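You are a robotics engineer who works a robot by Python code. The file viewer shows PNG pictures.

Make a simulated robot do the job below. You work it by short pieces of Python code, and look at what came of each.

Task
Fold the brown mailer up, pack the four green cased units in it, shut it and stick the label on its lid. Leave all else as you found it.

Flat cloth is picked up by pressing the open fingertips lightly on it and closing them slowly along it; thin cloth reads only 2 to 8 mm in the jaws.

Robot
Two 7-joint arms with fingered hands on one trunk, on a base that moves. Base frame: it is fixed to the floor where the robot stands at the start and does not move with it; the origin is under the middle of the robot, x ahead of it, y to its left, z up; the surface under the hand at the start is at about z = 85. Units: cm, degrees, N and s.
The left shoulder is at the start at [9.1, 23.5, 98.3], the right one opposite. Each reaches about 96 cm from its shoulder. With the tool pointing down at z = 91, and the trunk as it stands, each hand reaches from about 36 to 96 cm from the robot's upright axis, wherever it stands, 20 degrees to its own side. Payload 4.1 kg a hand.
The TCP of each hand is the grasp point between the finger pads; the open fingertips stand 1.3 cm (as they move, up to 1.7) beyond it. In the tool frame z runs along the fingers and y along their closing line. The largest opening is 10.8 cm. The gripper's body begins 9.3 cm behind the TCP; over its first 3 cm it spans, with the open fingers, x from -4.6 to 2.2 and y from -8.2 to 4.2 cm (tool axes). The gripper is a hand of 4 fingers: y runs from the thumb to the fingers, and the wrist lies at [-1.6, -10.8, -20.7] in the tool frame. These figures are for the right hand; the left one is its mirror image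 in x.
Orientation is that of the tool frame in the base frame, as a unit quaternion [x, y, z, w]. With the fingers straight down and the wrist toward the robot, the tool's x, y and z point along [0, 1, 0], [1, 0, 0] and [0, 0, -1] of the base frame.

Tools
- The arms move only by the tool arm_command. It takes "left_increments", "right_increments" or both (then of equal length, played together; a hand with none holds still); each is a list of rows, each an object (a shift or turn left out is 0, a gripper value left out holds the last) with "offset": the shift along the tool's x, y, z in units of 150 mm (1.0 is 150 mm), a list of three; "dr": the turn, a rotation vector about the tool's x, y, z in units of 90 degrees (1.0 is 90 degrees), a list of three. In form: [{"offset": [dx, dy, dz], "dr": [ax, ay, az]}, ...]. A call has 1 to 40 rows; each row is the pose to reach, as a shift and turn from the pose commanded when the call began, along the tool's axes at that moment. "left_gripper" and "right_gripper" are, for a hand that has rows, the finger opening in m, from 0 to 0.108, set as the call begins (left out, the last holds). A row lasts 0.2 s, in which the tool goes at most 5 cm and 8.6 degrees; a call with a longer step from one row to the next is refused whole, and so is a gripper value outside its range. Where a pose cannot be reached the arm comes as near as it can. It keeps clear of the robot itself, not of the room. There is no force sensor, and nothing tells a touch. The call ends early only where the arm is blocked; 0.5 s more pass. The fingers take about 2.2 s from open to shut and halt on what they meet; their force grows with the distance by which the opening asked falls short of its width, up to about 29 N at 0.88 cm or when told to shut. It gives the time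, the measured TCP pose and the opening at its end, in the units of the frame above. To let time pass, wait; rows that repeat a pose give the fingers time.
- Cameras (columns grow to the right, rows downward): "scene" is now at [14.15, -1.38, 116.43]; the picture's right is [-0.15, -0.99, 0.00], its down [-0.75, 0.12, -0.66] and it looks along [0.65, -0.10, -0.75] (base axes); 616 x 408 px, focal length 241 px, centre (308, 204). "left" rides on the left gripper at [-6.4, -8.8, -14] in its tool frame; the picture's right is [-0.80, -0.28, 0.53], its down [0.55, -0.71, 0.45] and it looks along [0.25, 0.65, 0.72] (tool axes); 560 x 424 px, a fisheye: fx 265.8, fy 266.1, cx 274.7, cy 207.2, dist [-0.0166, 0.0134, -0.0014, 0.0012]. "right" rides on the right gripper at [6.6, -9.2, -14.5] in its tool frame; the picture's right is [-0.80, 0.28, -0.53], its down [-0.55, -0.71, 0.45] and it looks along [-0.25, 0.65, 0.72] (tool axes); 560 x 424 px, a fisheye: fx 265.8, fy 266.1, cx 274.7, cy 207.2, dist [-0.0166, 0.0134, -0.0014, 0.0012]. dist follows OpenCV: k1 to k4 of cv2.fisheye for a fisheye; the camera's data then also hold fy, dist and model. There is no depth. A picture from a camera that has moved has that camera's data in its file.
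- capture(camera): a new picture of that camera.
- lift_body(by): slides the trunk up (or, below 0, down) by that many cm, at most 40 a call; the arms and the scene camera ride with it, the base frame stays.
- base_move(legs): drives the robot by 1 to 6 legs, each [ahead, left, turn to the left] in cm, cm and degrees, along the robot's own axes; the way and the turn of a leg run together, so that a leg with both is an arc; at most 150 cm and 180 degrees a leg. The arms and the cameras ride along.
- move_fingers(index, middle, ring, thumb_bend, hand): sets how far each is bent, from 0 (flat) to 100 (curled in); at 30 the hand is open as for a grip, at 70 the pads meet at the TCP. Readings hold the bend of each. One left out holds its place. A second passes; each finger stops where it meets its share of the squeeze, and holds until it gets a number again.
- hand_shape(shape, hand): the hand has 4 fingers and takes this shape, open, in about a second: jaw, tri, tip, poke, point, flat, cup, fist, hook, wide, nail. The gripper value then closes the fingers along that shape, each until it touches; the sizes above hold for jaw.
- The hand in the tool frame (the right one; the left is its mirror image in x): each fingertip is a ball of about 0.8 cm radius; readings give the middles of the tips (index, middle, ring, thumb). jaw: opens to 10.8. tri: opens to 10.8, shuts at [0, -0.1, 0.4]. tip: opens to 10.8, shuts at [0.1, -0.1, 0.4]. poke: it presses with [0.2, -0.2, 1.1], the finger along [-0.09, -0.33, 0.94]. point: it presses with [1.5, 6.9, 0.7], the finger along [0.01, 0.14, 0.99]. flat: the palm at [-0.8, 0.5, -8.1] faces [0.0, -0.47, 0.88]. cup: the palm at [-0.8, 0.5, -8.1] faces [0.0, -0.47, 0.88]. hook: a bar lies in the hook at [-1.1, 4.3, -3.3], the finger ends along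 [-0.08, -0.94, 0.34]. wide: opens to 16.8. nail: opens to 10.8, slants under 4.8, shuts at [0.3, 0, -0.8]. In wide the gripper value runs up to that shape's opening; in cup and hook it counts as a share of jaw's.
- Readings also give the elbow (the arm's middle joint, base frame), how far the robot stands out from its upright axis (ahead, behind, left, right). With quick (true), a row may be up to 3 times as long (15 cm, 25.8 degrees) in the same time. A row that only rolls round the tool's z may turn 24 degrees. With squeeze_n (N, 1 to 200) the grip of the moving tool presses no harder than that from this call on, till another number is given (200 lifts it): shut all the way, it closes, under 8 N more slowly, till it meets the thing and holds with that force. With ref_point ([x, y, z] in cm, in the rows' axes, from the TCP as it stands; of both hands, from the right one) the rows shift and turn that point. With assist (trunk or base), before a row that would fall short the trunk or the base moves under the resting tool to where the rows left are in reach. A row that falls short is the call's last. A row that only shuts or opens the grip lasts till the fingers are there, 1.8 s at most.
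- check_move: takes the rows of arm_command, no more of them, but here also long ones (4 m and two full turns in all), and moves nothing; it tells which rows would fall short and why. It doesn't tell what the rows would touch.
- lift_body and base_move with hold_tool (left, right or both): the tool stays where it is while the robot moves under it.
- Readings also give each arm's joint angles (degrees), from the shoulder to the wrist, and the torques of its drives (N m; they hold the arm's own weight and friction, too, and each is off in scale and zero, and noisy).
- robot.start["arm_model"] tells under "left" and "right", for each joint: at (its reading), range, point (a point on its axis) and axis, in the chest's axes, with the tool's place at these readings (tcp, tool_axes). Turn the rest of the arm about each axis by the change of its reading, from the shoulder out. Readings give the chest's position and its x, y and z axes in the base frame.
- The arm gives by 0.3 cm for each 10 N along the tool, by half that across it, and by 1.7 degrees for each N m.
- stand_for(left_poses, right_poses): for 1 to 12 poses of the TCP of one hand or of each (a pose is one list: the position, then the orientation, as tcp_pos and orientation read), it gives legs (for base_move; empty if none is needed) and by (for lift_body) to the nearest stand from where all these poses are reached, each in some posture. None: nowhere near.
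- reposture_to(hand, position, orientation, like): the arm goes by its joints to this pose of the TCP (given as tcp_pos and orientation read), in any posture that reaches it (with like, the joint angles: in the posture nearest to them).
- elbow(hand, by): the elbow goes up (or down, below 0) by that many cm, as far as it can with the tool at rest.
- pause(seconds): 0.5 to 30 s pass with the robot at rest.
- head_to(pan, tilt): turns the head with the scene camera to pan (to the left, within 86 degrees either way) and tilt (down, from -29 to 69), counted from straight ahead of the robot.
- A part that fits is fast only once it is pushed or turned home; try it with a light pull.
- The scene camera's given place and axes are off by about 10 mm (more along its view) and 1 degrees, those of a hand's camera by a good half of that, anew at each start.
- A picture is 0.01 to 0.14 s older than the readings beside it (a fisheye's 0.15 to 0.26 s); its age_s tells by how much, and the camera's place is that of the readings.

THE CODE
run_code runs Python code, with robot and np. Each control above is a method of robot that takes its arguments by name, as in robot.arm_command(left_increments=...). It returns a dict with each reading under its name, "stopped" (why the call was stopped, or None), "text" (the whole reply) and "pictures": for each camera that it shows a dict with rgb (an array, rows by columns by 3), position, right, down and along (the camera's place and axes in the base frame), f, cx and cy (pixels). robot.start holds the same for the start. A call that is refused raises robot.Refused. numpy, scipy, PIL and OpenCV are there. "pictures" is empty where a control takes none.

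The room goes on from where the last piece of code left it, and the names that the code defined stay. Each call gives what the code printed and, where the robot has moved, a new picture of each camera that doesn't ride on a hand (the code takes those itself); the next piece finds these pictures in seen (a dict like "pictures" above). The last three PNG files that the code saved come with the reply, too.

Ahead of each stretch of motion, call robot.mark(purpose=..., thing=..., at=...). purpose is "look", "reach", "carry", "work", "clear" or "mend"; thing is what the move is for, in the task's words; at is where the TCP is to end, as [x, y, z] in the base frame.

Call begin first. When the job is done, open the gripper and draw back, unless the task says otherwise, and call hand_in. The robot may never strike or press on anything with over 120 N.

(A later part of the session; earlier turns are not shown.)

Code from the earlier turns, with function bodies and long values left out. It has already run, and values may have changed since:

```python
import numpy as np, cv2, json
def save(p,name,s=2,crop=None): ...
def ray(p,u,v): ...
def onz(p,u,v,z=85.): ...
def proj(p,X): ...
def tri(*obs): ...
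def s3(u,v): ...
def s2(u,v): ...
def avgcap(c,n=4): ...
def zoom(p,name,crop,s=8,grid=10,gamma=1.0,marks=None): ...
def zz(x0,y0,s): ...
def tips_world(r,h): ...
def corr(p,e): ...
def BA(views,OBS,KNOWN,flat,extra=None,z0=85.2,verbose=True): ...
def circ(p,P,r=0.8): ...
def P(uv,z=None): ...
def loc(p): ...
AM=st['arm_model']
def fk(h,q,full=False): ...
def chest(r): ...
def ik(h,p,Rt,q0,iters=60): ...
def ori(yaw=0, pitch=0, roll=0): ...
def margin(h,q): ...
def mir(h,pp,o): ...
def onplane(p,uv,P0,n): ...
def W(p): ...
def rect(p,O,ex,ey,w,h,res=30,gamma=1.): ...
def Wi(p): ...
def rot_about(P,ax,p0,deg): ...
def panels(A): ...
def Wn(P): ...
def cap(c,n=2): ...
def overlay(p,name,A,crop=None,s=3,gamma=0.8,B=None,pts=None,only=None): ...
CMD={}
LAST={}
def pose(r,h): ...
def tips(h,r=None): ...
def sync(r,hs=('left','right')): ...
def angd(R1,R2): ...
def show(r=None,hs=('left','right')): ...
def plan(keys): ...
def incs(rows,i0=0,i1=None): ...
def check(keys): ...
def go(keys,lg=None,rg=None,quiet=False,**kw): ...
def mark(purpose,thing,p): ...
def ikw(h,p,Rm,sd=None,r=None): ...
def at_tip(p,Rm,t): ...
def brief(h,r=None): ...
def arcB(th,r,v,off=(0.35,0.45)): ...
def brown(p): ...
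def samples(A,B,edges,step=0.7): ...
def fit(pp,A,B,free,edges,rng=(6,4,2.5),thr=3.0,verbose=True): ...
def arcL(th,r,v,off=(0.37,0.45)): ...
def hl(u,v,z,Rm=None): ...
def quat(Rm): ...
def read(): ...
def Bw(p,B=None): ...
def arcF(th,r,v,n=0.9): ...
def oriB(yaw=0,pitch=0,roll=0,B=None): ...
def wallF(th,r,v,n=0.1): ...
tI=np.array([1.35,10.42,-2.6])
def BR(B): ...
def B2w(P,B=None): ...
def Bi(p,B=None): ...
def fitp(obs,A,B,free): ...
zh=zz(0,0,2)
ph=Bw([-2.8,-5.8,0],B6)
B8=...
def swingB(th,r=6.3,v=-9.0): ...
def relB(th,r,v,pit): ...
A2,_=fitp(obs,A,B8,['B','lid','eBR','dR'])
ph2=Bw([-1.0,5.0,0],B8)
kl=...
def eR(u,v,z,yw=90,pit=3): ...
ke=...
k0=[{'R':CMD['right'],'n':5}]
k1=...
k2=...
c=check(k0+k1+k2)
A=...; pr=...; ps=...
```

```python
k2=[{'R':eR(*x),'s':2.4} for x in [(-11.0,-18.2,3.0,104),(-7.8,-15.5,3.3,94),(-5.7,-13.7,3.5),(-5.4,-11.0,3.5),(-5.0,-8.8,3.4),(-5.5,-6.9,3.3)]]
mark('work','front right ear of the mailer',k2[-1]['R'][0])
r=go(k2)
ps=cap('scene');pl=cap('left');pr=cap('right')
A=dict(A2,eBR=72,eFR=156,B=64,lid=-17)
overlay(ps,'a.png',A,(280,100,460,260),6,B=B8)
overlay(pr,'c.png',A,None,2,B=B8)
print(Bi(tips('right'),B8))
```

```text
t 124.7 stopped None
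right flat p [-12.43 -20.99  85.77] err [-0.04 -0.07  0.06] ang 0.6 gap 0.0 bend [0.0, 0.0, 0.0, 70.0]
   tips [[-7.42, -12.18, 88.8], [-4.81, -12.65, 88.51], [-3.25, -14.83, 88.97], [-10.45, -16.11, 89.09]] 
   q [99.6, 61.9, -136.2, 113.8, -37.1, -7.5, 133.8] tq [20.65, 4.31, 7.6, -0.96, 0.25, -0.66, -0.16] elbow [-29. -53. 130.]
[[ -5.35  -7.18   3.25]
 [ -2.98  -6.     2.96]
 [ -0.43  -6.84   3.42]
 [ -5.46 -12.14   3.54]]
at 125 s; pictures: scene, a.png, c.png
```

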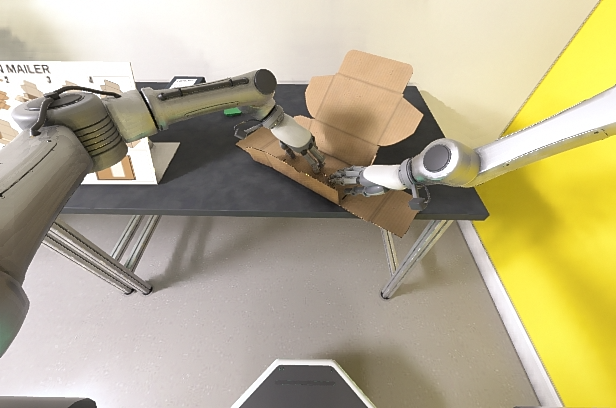

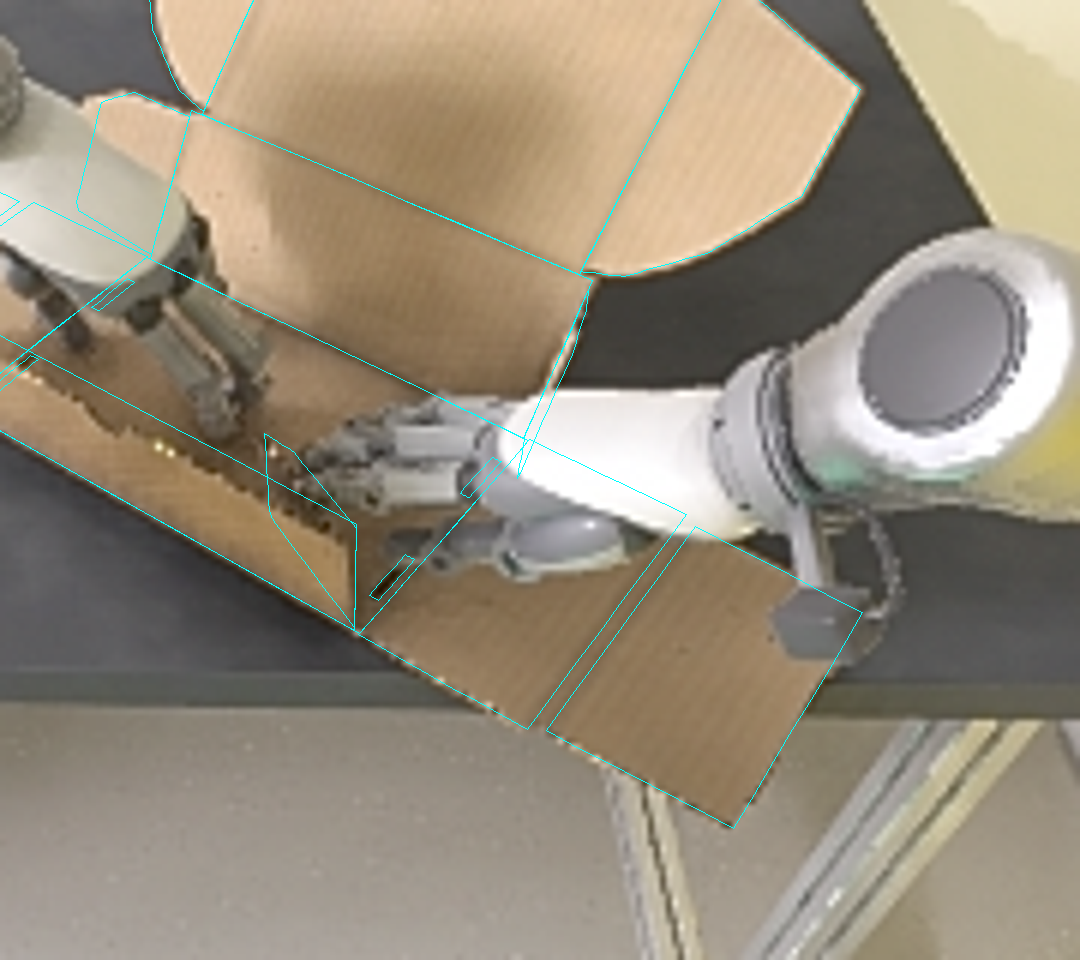

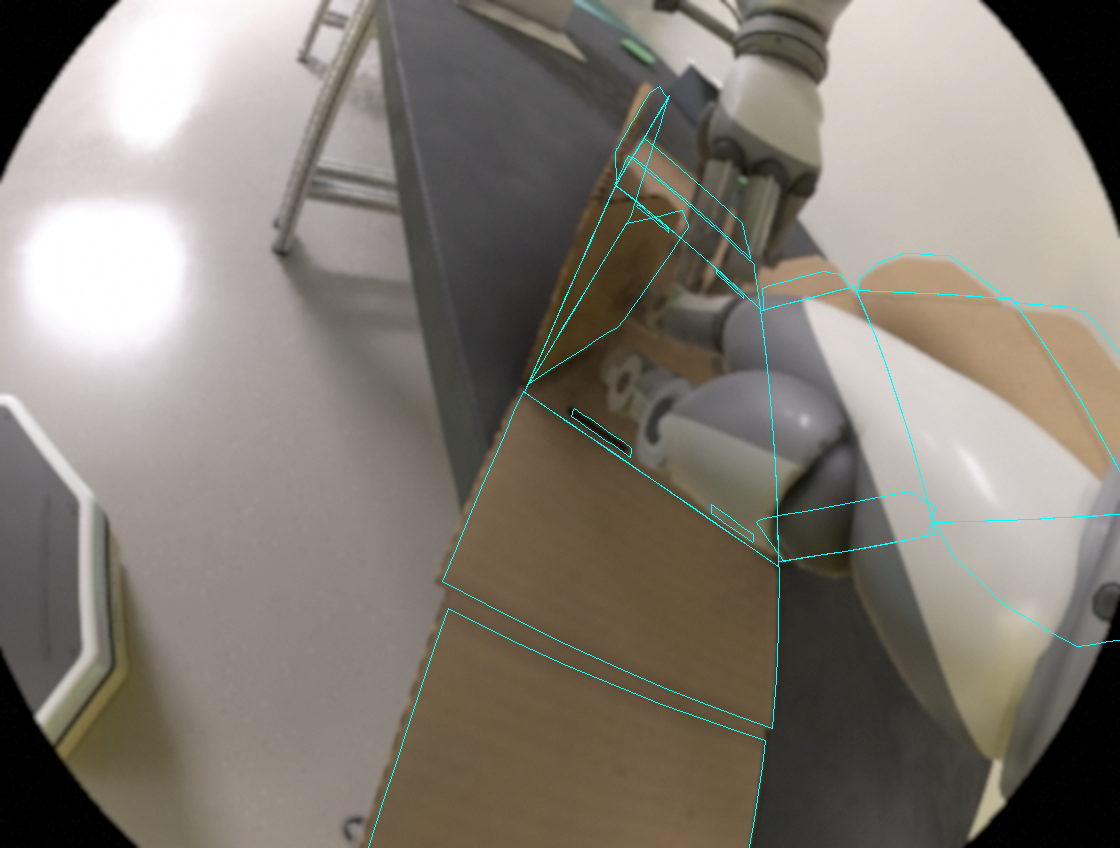

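```python
def jR(u,v,z,pit,gap=7.0,yw=90,B=None):
    B=B or B8
    return at_tip(Bw([u,v,z],B),oriB(yw,pit,0,B),(-1,gap/2+0.8,0.4))
kw_=[{'R':eR(-5.3,-13,3.6,90,3),'s':3.2},{'R':eR(-5.5,-22,4.6,90,8),'s':4.6},{'R':eR(-5.5,-31.5,4.0,90,32),'s':4.5},{'R':jR(-4.6,-34.5,-5.0,50),'s':3.5}]
def raiseP(pol):
    # tip centre while the knuckle, later the tip, lifts the panel
    R_=13.2;a=np.radians(pol)
    c=np.array([-12-R_*np.cos(a),R_*np.sin(a)])
    off=np.array([np.interp(pol,[0,30,60,100],[0.85,0.2,-0.9,-0.7]),np.interp(pol,[0,30,60,100],[-3.6,-3.0,-0.6,0.6])])
    u=np.interp(pol,[45,100],[-4.6,0.0])
    return (u,)+tuple(c+off)
ku=[{'R':jR(-4.6,-25.8,-5.0,50),'s':3}]
kr=[{'R':jR(*raiseP(p),50)} for p in range(10,101,10)]
kq=[{'R':jR(0,-6.85,11.1,45)},{'R':jR(0,-6.2,9.3,38)},{'R':jR(0,-6.4,6.7,22,5.5)},{'R':jR(0,-8.1,4.5,6,3.3)},{'R':jR(0,-10.45,3.8,0,0.9)}]
print([np.round(raiseP(p),1).tolist() for p in range(10,101,10)])
c=check(kw_+ku+kr+kq)
q=LAST['r']['right_joint angles']
for kk in kw_+ku+kr[::3]+kq:
    q,e1,e2,pj=ikw('right',*kk['R'],q);print(q.round(),round(e1,2),round(e2,2),pj[3].round(),pj[6].round())
print(AM['right']['range'])
```

```text
[[-4.6, -24.4, -1.1], [-4.6, -24.0, 1.3], [-4.6, -23.2, 3.6], [-4.6, -22.3, 6.3], [-4.2, -21.0, 8.7], [-3.3, -19.5, 10.8], [-2.5, -17.4, 12.1], [-1.7, -15.1, 13.0], [-0.8, -12.8, 13.5], [0.0, -10.4, 13.6]]
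31 rows: every row is in reach
right fingertips at the last pose, as now bent (base frame): [[36.8, -12.9, 92.5], [39.2, -13.8, 91.9], [40.4, -16.2, 92.4], [33.2, -16.4, 92.8]]
[  90.   75. -129.  127.    3.  -12.   82.] 0.0 0.0 [-35. -60. 127.] [-20. -34. 102.]
[  72.   92. -117.  130.   -7.   -5.   76.] 0.0 0.0 [-46. -66. 124.] [-26. -42. 101.]
[-19.  78. -26. 117.  -9.  22.  54.] 0.0 0.0 [-64. -67. 108.] [-33. -51.  92.]
[-20.  60. -27. 104.  -5.  40.  40.] 0.0 0.0 [-67. -62.  98.] [-35. -51.  82.]
[ -9.  55. -34. 106.  -7.  29.  42.] 0.0 0.0 [-62. -60.  94.] [-30. -44.  82.]
[ -8.  57. -33. 111.  -8.  24.  46.] 0.0 0.0 [-62. -61.  95.] [-29. -43.  86.]
[ -5.  61. -30. 120. -14.  16.  58.] 0.0 0.0 [-60. -63.  97.] [-27. -42.  94.]
[  7.  63. -34. 120. -17.  10.  70.] 0.0 0.0 [-53. -63.  99.] [-23. -39.  99.]
[ 22.  60. -43. 114. -16.   5.  74.] 0.0 0.0 [-45. -61.  99.] [-17. -35. 101.]
[ 31.  59. -53. 112. -15.   1.  74.] 0.0 0.0 [-41. -60. 101.] [-14. -32. 100.]
[ 40.  63. -64. 113. -10.  -4.  76.] 0.0 0.0 [-39. -60. 105.] [-14. -31. 101.]
[ 67.  68. -91. 117.  11. -12.  70.] 0.0 0.0 [-33. -59. 116.] [-12. -28. 104.]
[ 76.  64. -92. 121.  53. -29.  39.] 0.0 0.0 [-30. -56. 120.] [-10. -26. 106.]
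[ 68.  62. -79. 121.  63. -43.  28.] 0.0 0.0 [-30. -56. 116.] [-10. -25. 106.]
[[-66.0, 170.0], [-23.0, 147.0], [-147.0, 147.0], [2.0, 144.0], [-164.0, 164.0], [-115.0, 115.0], [-172.0, 172.0]]
at 125 s; pictures: scene
```

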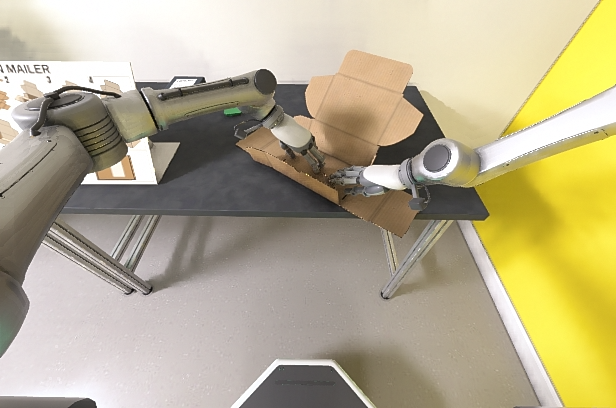

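```python
kw_[-1]={'R':jR(-5.0,-34.5,-5.6,50),'s':3.5}
ku=[{'R':jR(-5.0,-25.8,-5.6,50),'s':2.2}]
mark('reach','right side wall of the mailer',ku[0]['R'][0])
r=go(kw_,quiet=True)
r=robot.hand_shape(shape='jaw',hand='right');LAST['r']=r
print(r['right_fingertips'])
ps=cap('scene');pr=cap('right')
A=dict(A2,eBR=72,eFR=80,B=64,lid=-17,F=78)
overlay(ps,'a.png',A,(280,100,460,260),6,B=B8)
overlay(pr,'c.png',A,None,2,B=B8)
show(r)
```

```text
[[0.74, 5.79, 0.53], [-1.05, 6.45, 0.42], [-2.76, 6.81, -0.22], [-0.73, -5.69, 0.26]]
t 129.0 stopped None
left tri p [ 3.25 -4.82 86.63] err [-0.07  0.15  1.62] ang 0.8 gap 7.91 bend [40.0, 41.0, 96.0, 41.0]
   tips [[0.11, -8.49, 86.3], [1.48, -9.36, 86.84], [4.21, -4.14, 93.21], [6.4, -1.06, 86.33]] 
   q [73.8, 36.0, -70.5, 75.3, 119.3, -58.0, -89.9] tq [12.53, 5.69, -0.08, -0.12, -0.52, -1.22, 0.41] elbow [-21.  29. 113.]
right jaw p [-26.1  -36.01  76.68] err [-0.09  0.22 -0.23] ang 0.3 gap 10.58 bend [31.0, 29.0, 26.0, 30.0]
   tips [[-24.25, -32.27, 80.79], [-22.61, -33.07, 81.37], [-21.39, -34.3, 82.06], [-27.56, -39.21, 72.14]] 
   q [-21.2, 54.2, -22.5, 101.7, -14.7, 42.0, 46.5] tq [2.36, 13.32, 7.44, 4.47, 0.29, 0.74, -0.06] elbow [-69. -60.  95.]
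at 129 s; pictures: scene, a.png, c.png
```

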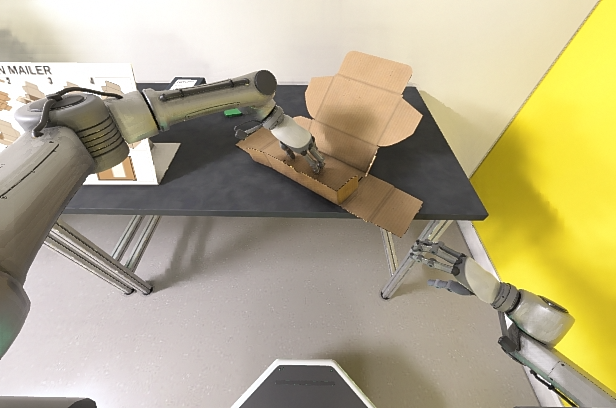

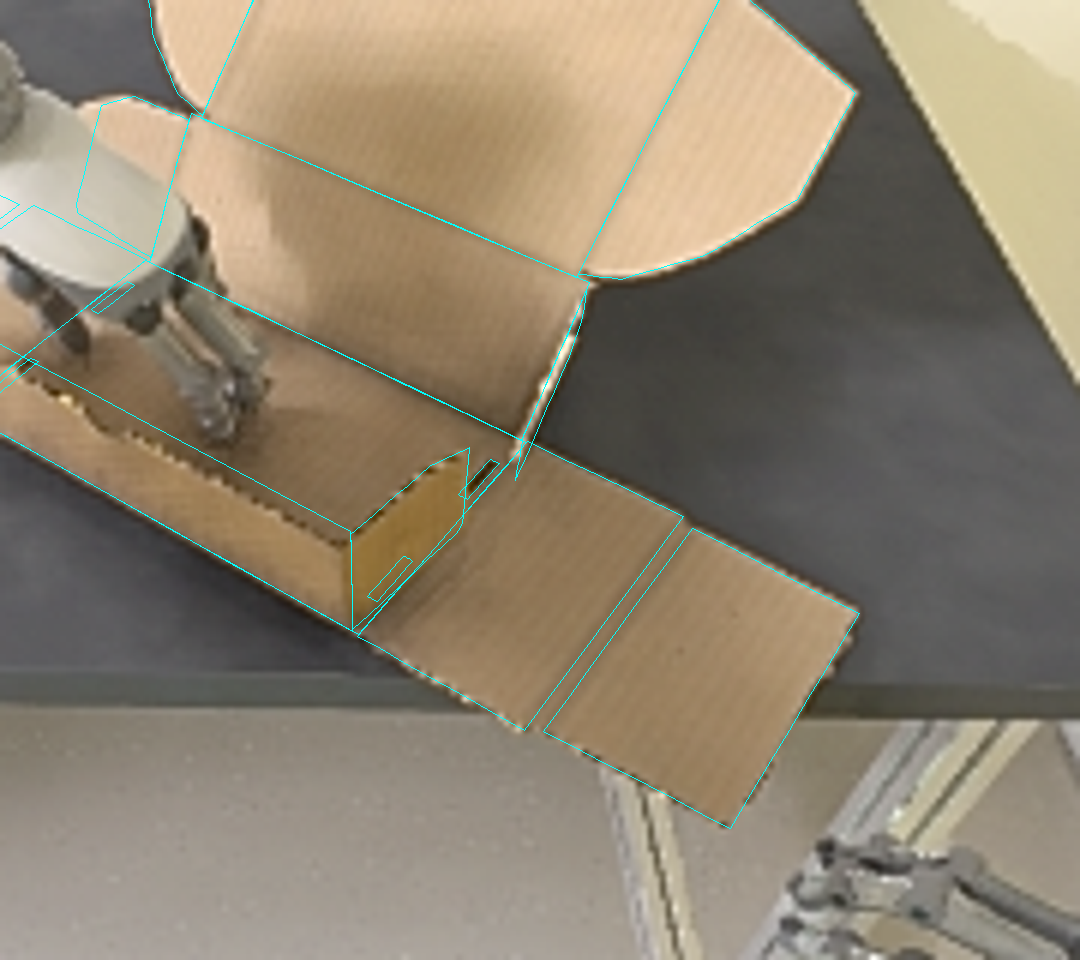

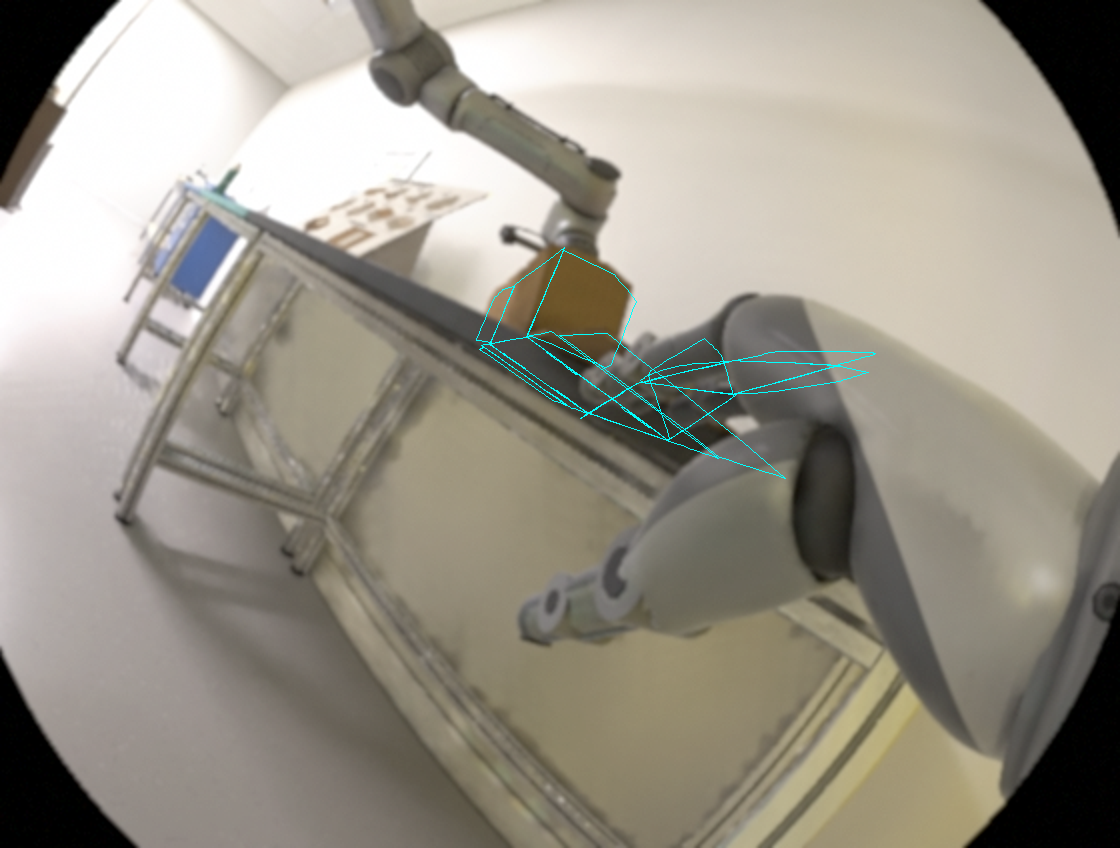

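```python
def raiseP(pol):
    R_=13.2;a=np.radians(pol)
    c=np.array([-12-R_*np.cos(a),R_*np.sin(a)])
    off=np.array([np.interp(pol,[0,30,60,100],[0.0,0.0,-0.9,-0.7]),np.interp(pol,[0,30,60,100],[-3.6,-3.0,-0.6,0.6])])
    u=np.interp(pol,[45,100],[-5.0,0.0])
    return (u,)+tuple(c+off)
ku=[{'R':jR(-5.0,-26.0,-5.6,50),'s':1.8},{'R':jR(-5.0,-25.5,-3.6,50)}]
kr=[{'R':jR(*raiseP(p),50)} for p in range(10,91,10)]
mark('work','right side wall of the mailer',kr[-1]['R'][0])
r=go(ku+kr,rg=7.0);brief('left')
ps=cap('scene');pr=cap('right');pl=cap('left')
A3=dict(A2,eBR=78,eFR=82,B=64,lid=-17,F=73,SR=78,IR=35)
overlay(ps,'a.png',A3,(280,100,460,260),6,B=B8)
overlay(pl,'b.png',A3,None,2,B=B8)
overlay(pr,'c.png',A3,None,2,B=B8)
print(Bi(tips('right'),B8))
```

```text
t 132.5 stopped None
right jaw p [-10.05 -21.39  95.96] err [-0.27 -0.21 -0.05] ang 0.3 gap 6.92 bend [45.0, 44.0, 44.0, 45.0]
   tips [[-9.01, -18.42, 98.93], [-7.38, -19.5, 99.01], [-6.16, -20.8, 99.35], [-11.12, -23.71, 92.41]] 
   q [16.5, 61.5, -39.7, 118.4, -13.3, 5.6, 69.0] tq [13.1, 11.69, 9.64, 4.35, -0.18, 0.31, -0.1] elbow [-48. -62.  99.]
left err [-0.06  0.18  1.62] ang 0.72 idx [ 0.14 -8.48 86.28] th [ 6.39 -1.16 86.33] ft [-0.73, 4.77, 0.37] [0.52, -4.77, 0.24] tq [12.87, 4.9, 0.33, -0.81, -0.62, -1.46, 0.19]
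[[ -2.93 -13.15  13.38]
 [ -0.97 -13.04  13.46]
 [  0.78 -13.36  13.8 ]
 [ -1.48 -18.65   6.86]]
at 133 s; pictures: scene, a.png, b.png, c.png
```

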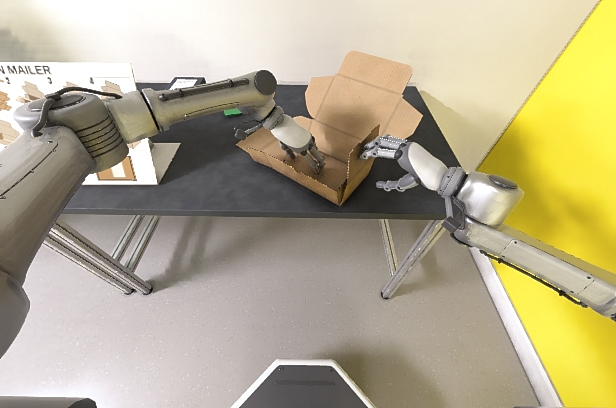

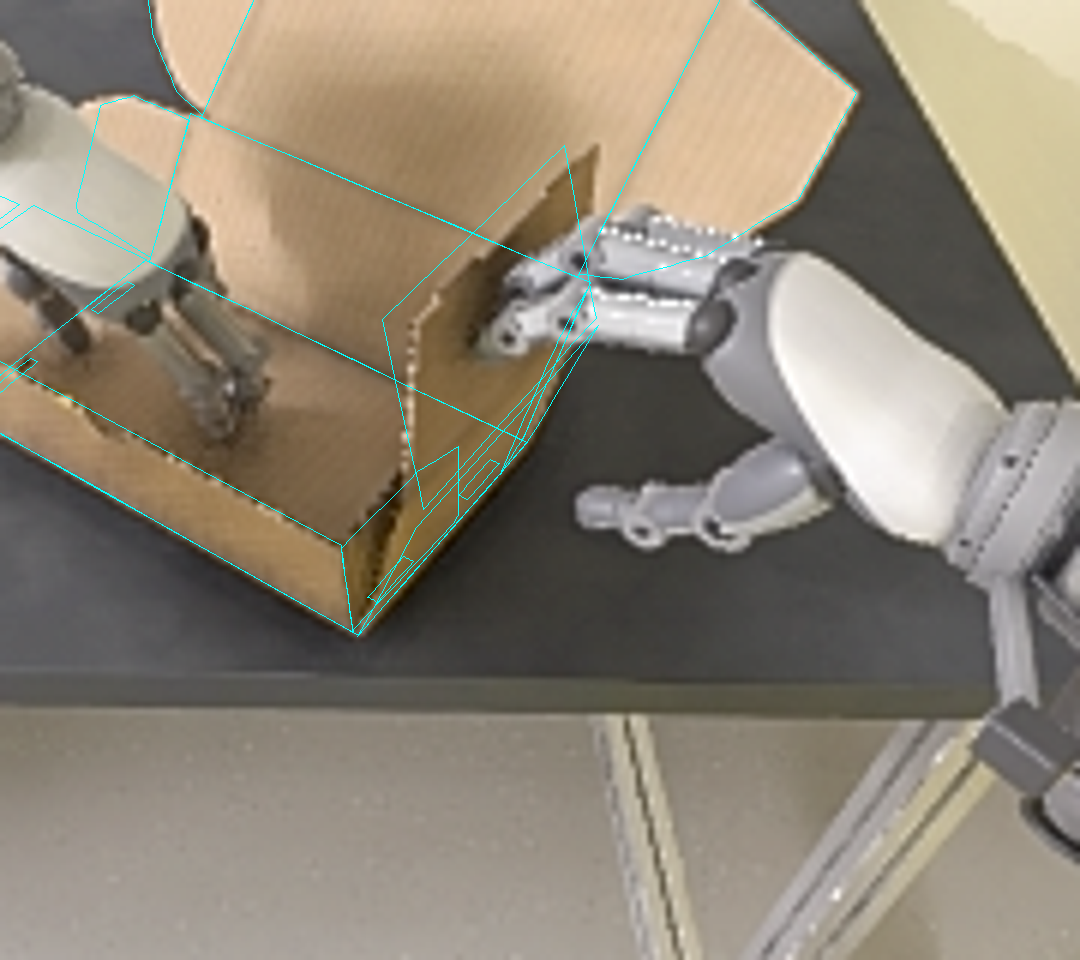

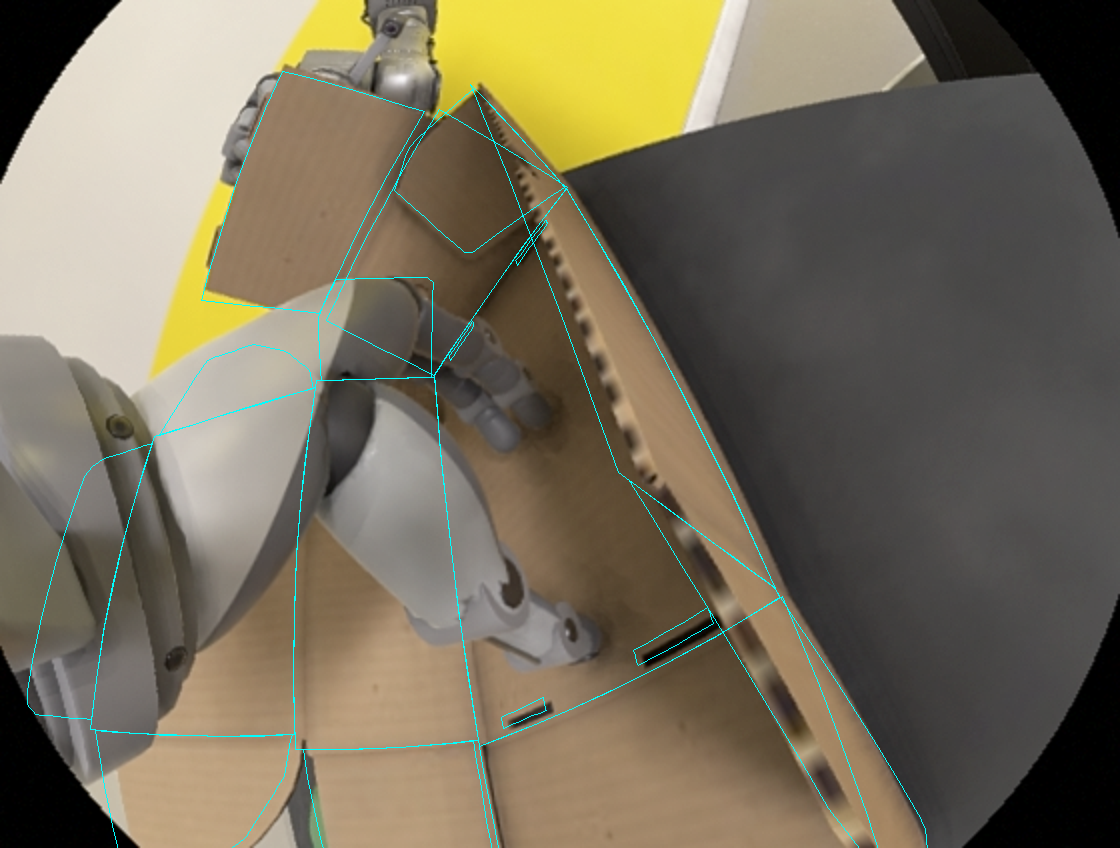

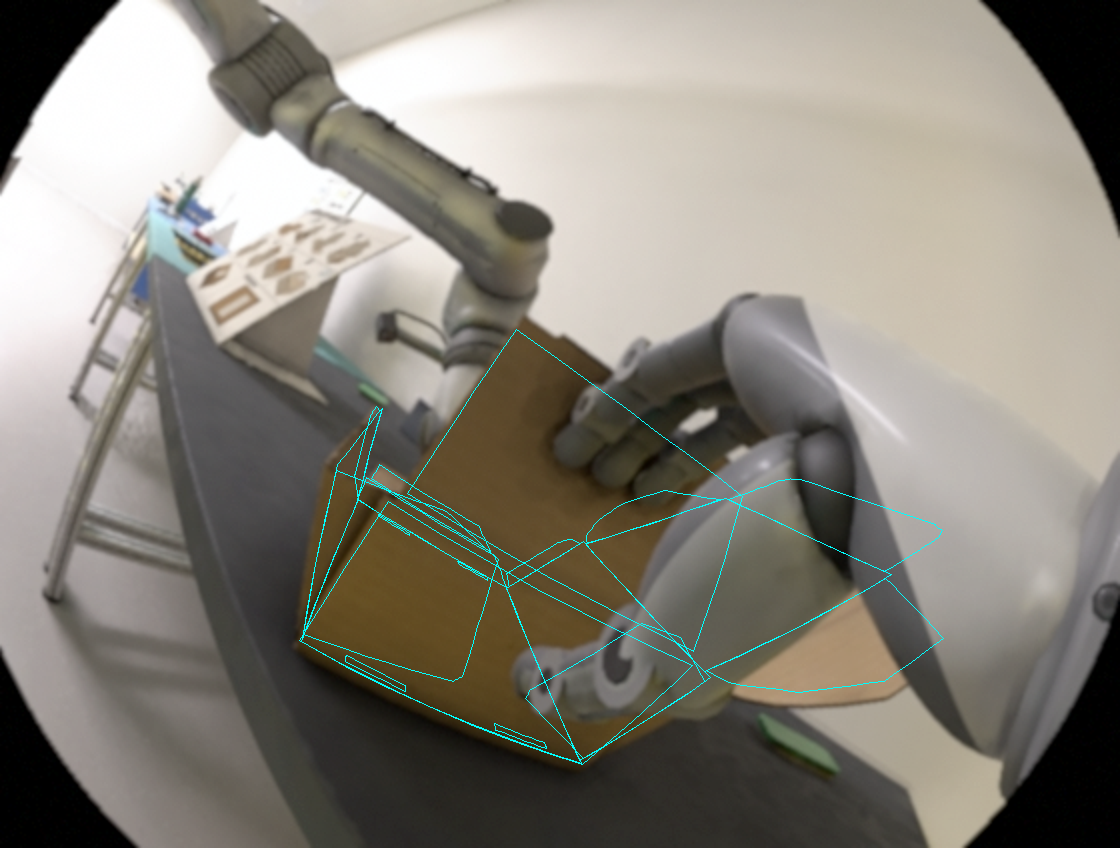

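```python
kq=[{'R':jR(0,-10.6,13.7,50)},{'R':jR(0,-8.4,12.9,48)},{'R':jR(0,-6.85,11.2,45)}]
r=go(kq);brief('left')
ps=cap('scene');pr=cap('right');pl=cap('left')
A3=dict(A2,eBR=90,eFR=90,B=64,lid=-17,F=73,SR=92,IR=68)
overlay(ps,'a.png',A3,(280,100,460,260),6,B=B8)
overlay(pl,'b.png',A3,(100,20,360,220),4,B=B8)
overlay(pr,'c.png',A3,None,2,B=B8)
print(Bi(tips('right'),B8))
```

```text
t 133.5 stopped None
right jaw p [ -6.06 -17.2   94.04] err [-0.36 -0.02  0.05] ang 0.6 gap 7.07 bend [43.0, 44.0, 44.0, 45.0]
   tips [[-4.71, -14.1, 96.86], [-3.18, -15.07, 96.89], [-2.0, -16.4, 97.19], [-7.29, -19.74, 90.7]] 
   q [29.3, 59.0, -51.6, 112.9, -12.0, 0.4, 70.7] tq [14.13, 11.07, 9.32, 2.82, -0.22, 0.02, -0.11] elbow [-42. -60. 100.]
left err [-0.07  0.17  1.62] ang 0.75 idx [ 0.13 -8.47 86.28] th [ 6.39 -1.17 86.33] ft [-0.73, 4.77, 0.37] [0.52, -4.77, 0.24] tq [12.82, 5.13, 0.48, -0.53, -0.52, -1.39, 0.35]
[[ -2.04  -7.11  11.31]
 [ -0.23  -6.99  11.34]
 [  1.51  -7.35  11.64]
 [ -0.76 -13.18   5.15]]
at 134 s; pictures: scene, a.png, b.png, c.png
```

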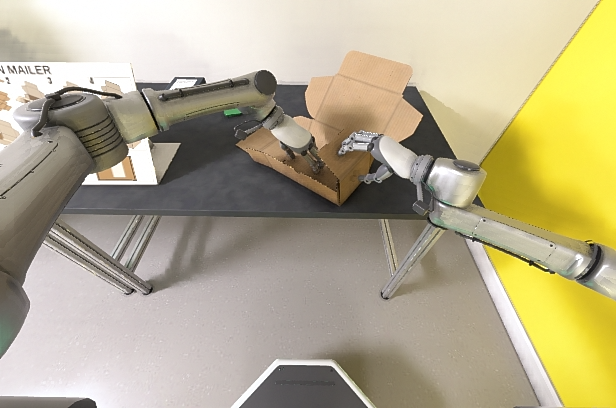

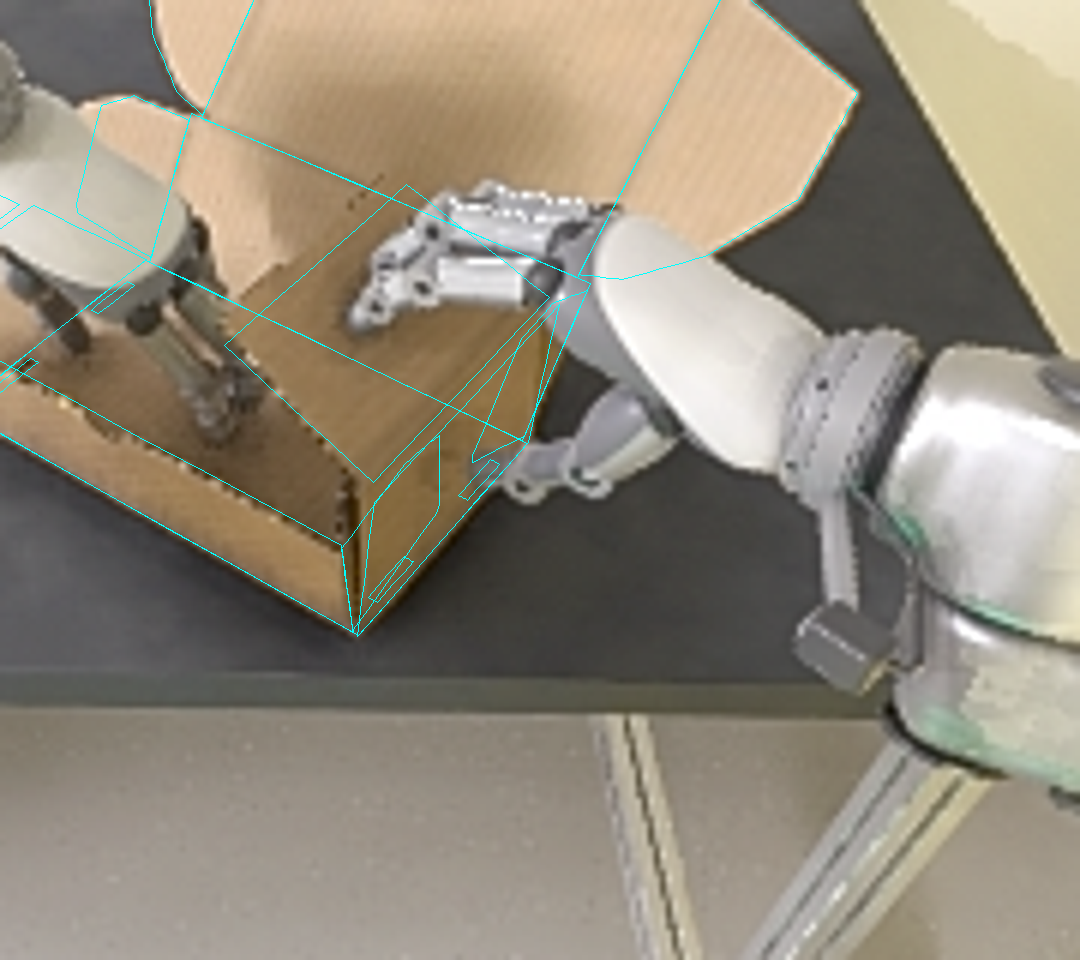

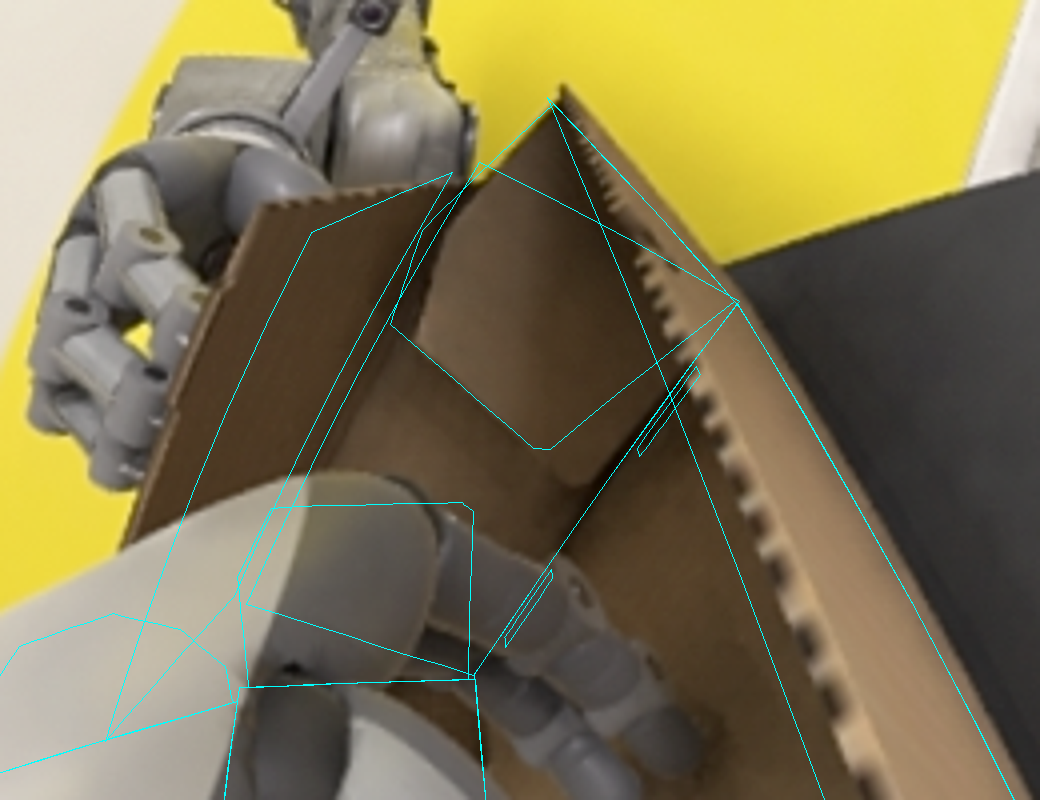

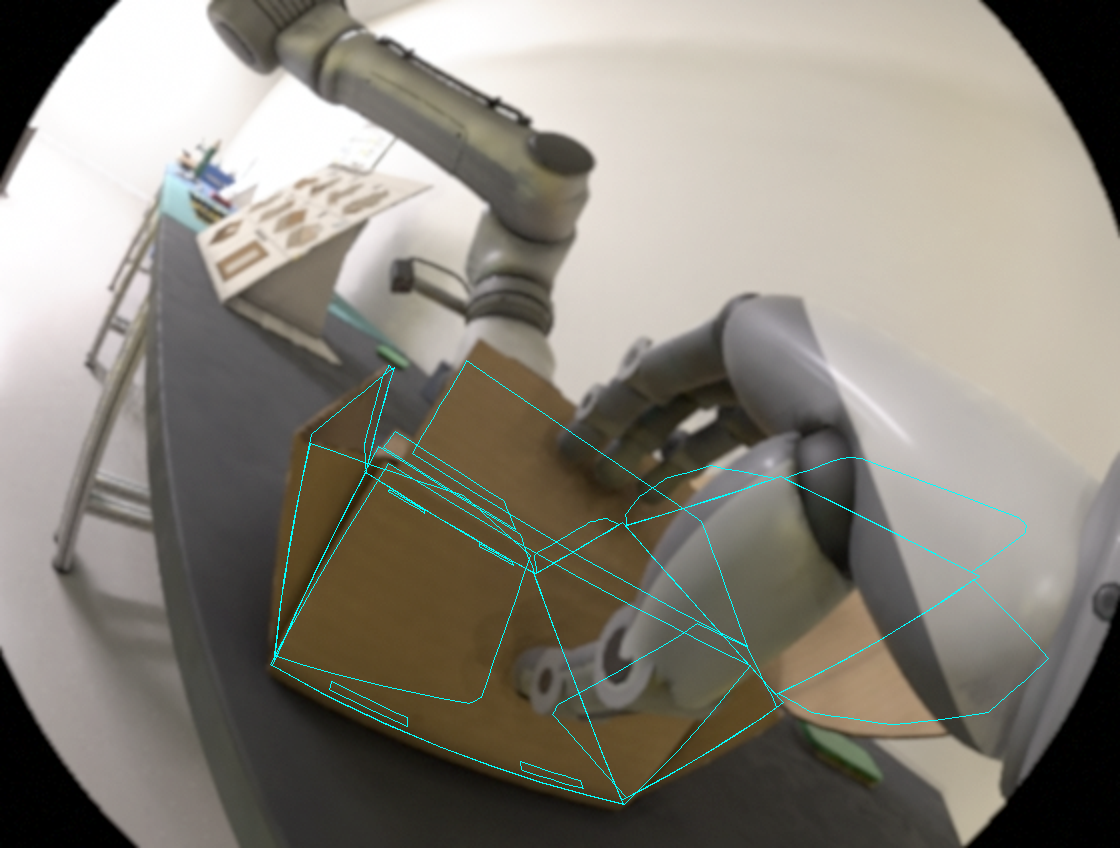

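```python
z6=zz(280,100,6);zl=zz(100,20,4)
obs=[(ps,'IR',1,z6(215,315)),(ps,'IR',2,z6(385,172)),(ps,'IR',0,z6(355,468)),(pl,'IR',1,zl(262,205)),(pl,'IR',0,zl(470,183)),(pr,'IR',1,zh(478,340)),(pl,'eFR',2,zl(575,487)),(pl,'F',1,zl(562,86))]
A3,_=fitp(obs,A3,B8,['SR','IR','eFR','F'])
kq=[{'R':jR(0,-6.2,10.2,42)},{'R':jR(0,-6.05,9.0,36)}]
r=go(kq);brief('left')
ps=cap('scene');pr=cap('right');pl=cap('left')
A3.update(SR=92,IR=92)
overlay(ps,'a.png',A3,(280,100,460,260),6,B=B8)
overlay(pl,'b.png',A3,(100,20,360,220),4,B=B8)
overlay(pr,'c.png',A3,None,2,B=B8)
print(Bi(tips('right'),B8))
```

```text
{'SR': 98.45, 'IR': 53.42, 'eFR': 124.65, 'F': 69.65} res [ 0.1  1.1  2.7 -1.6 -0.2  0.9 -0.7  3.8 -3.6  0.1  0.7  0.8 -0.1  0.2  0.  -0.1]
t 134.5 stopped None
right jaw p [ -5.64 -16.88  92.59] err [-0.18 -0.03  0.24] ang 1.3 gap 7.31 bend [43.0, 40.0, 44.0, 44.0]
   tips [[-4.08, -13.47, 94.9], [-2.46, -14.03, 95.07], [-1.34, -15.73, 95.28], [-7.13, -19.79, 89.69]] 
   q [41.0, 64.0, -65.0, 113.8, -8.7, -4.9, 74.3] tq [13.56, 11.66, 6.27, -0.18, 0.13, -0.42, -0.17] elbow [-39. -61. 106.]
left err [-0.07  0.17  1.62] ang 0.80 idx [ 0.12 -8.47 86.28] th [ 6.42 -1.02 86.37] ft [-0.73, 4.77, 0.37] [0.47, -4.91, 0.18] tq [11.96, 6.27, 0.24, 0.75, -0.49, -1.48, 0.3]
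[[ -1.91  -6.23   9.35]
 [ -0.27  -5.72   9.52]
 [  1.64  -6.42   9.73]
 [ -0.6  -13.13   4.14]]
at 134 s; pictures: scene, a.png, b.png, c.png
```

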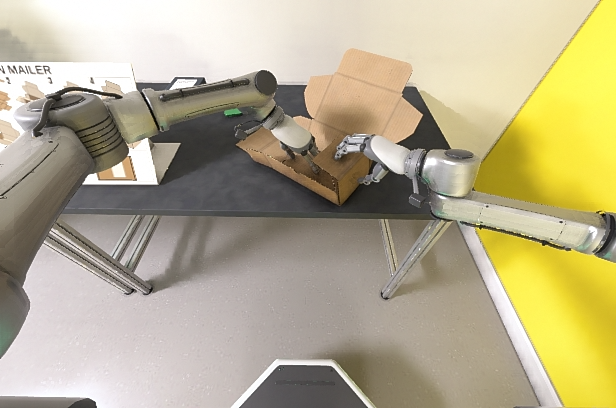

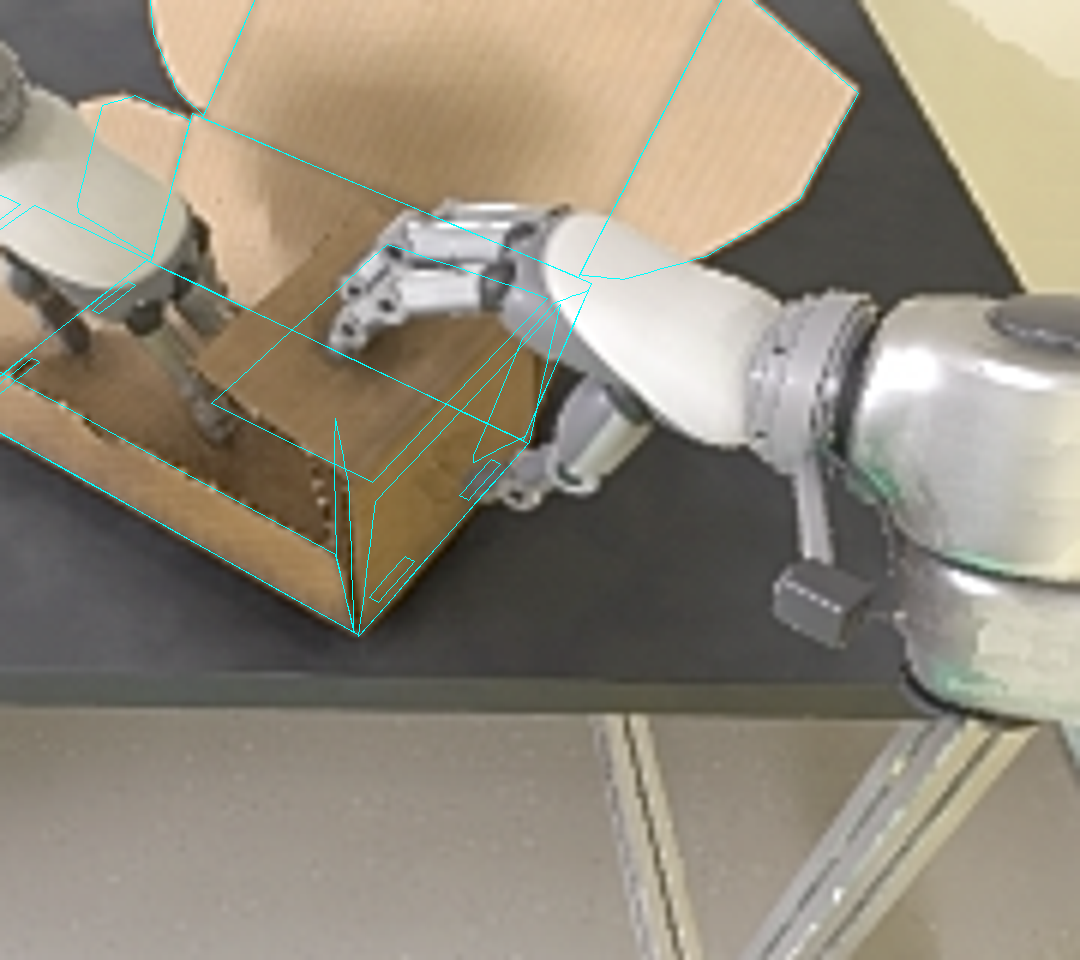

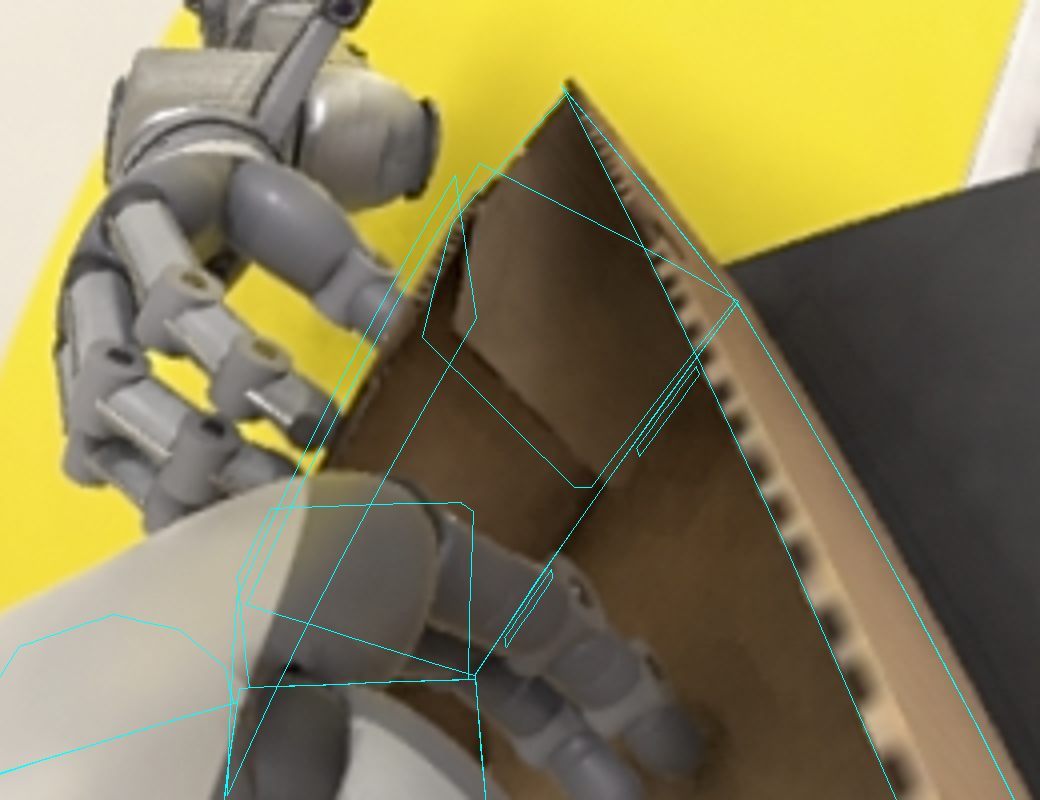

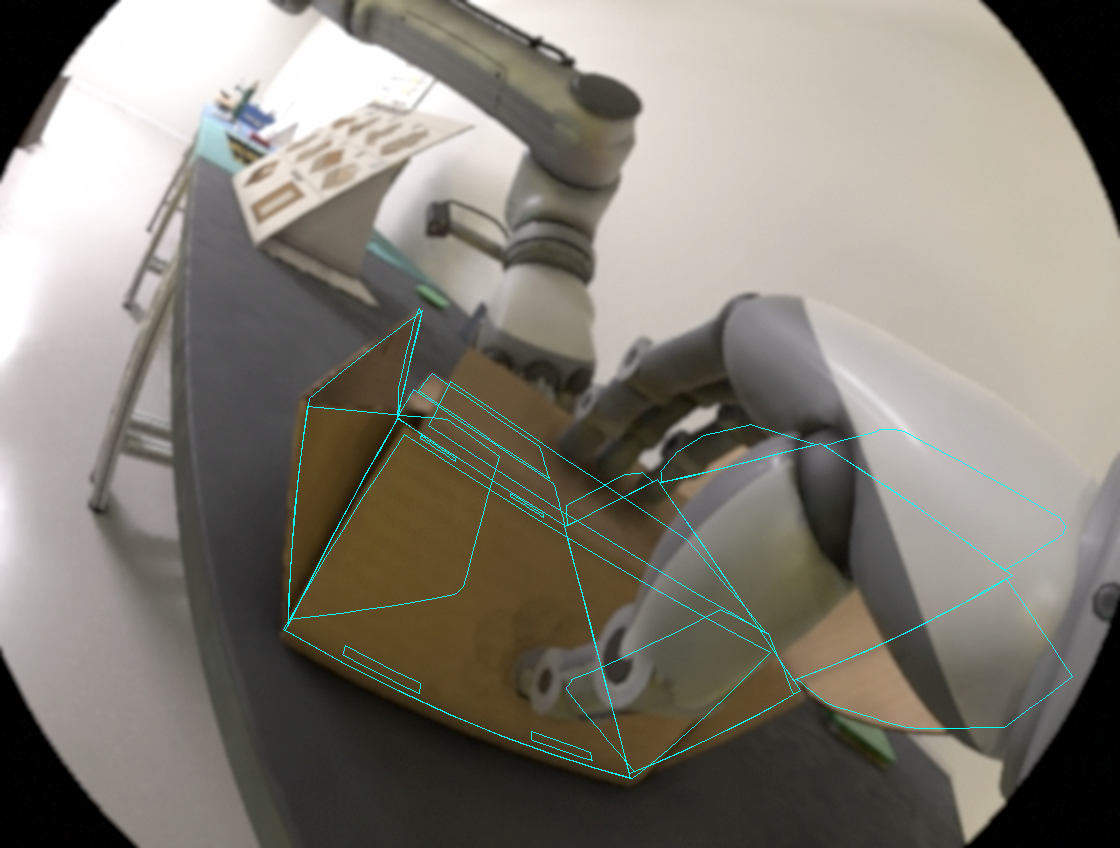

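```python
kq=[{'R':jR(0,-6.9,10.0,39)},{'R':jR(0,-7.9,10.6,42)},{'R':jR(0,-8.9,10.9,45)}]
mark('mend','right side wall of the mailer',kq[-1]['R'][0])
r=go(kq);brief('left')
ps=cap('scene');pr=cap('right');pl=cap('left')
A3.update(SR=84,IR=78,eFR=85,eBR=85,F=72)
overlay(ps,'a.png',A3,(280,100,460,260),6,B=B8)
overlay(pl,'b.png',A3,(100,20,360,220),4,B=B8)
overlay(pr,'c.png',A3,None,2,B=B8)
print(Bi(tips('right'),B8))
```

```text
t 135.6 stopped None
right jaw p [ -6.92 -19.01  93.99] err [-0.01 -0.18  0.3 ] ang 0.3 gap 6.73 bend [44.0, 47.0, 44.0, 45.0]
   tips [[-5.63, -16.0, 96.66], [-4.52, -17.2, 96.34], [-2.86, -18.18, 97.13], [-8.16, -21.58, 90.67]] 
   q [27.0, 61.2, -50.2, 114.3, -12.0, 1.4, 70.5] tq [14.28, 11.63, 9.02, 2.97, -0.22, 0.33, -0.08] elbow [-44. -61. 101.]
left err [-0.07  0.17  1.62] ang 0.75 idx [ 0.13 -8.47 86.28] th [ 6.41 -1.01 86.37] ft [-0.73, 4.77, 0.37] [0.47, -4.91, 0.18] tq [12.89, 4.64, 0.14, 0.32, -0.52, -1.2, 0.42]
[[ -1.64  -9.19  11.11]
 [ -0.04  -9.49  10.79]
 [  1.87  -9.3   11.58]
 [ -0.36 -15.18   5.12]]
at 136 s; pictures: scene, a.png, b.png, c.png
```

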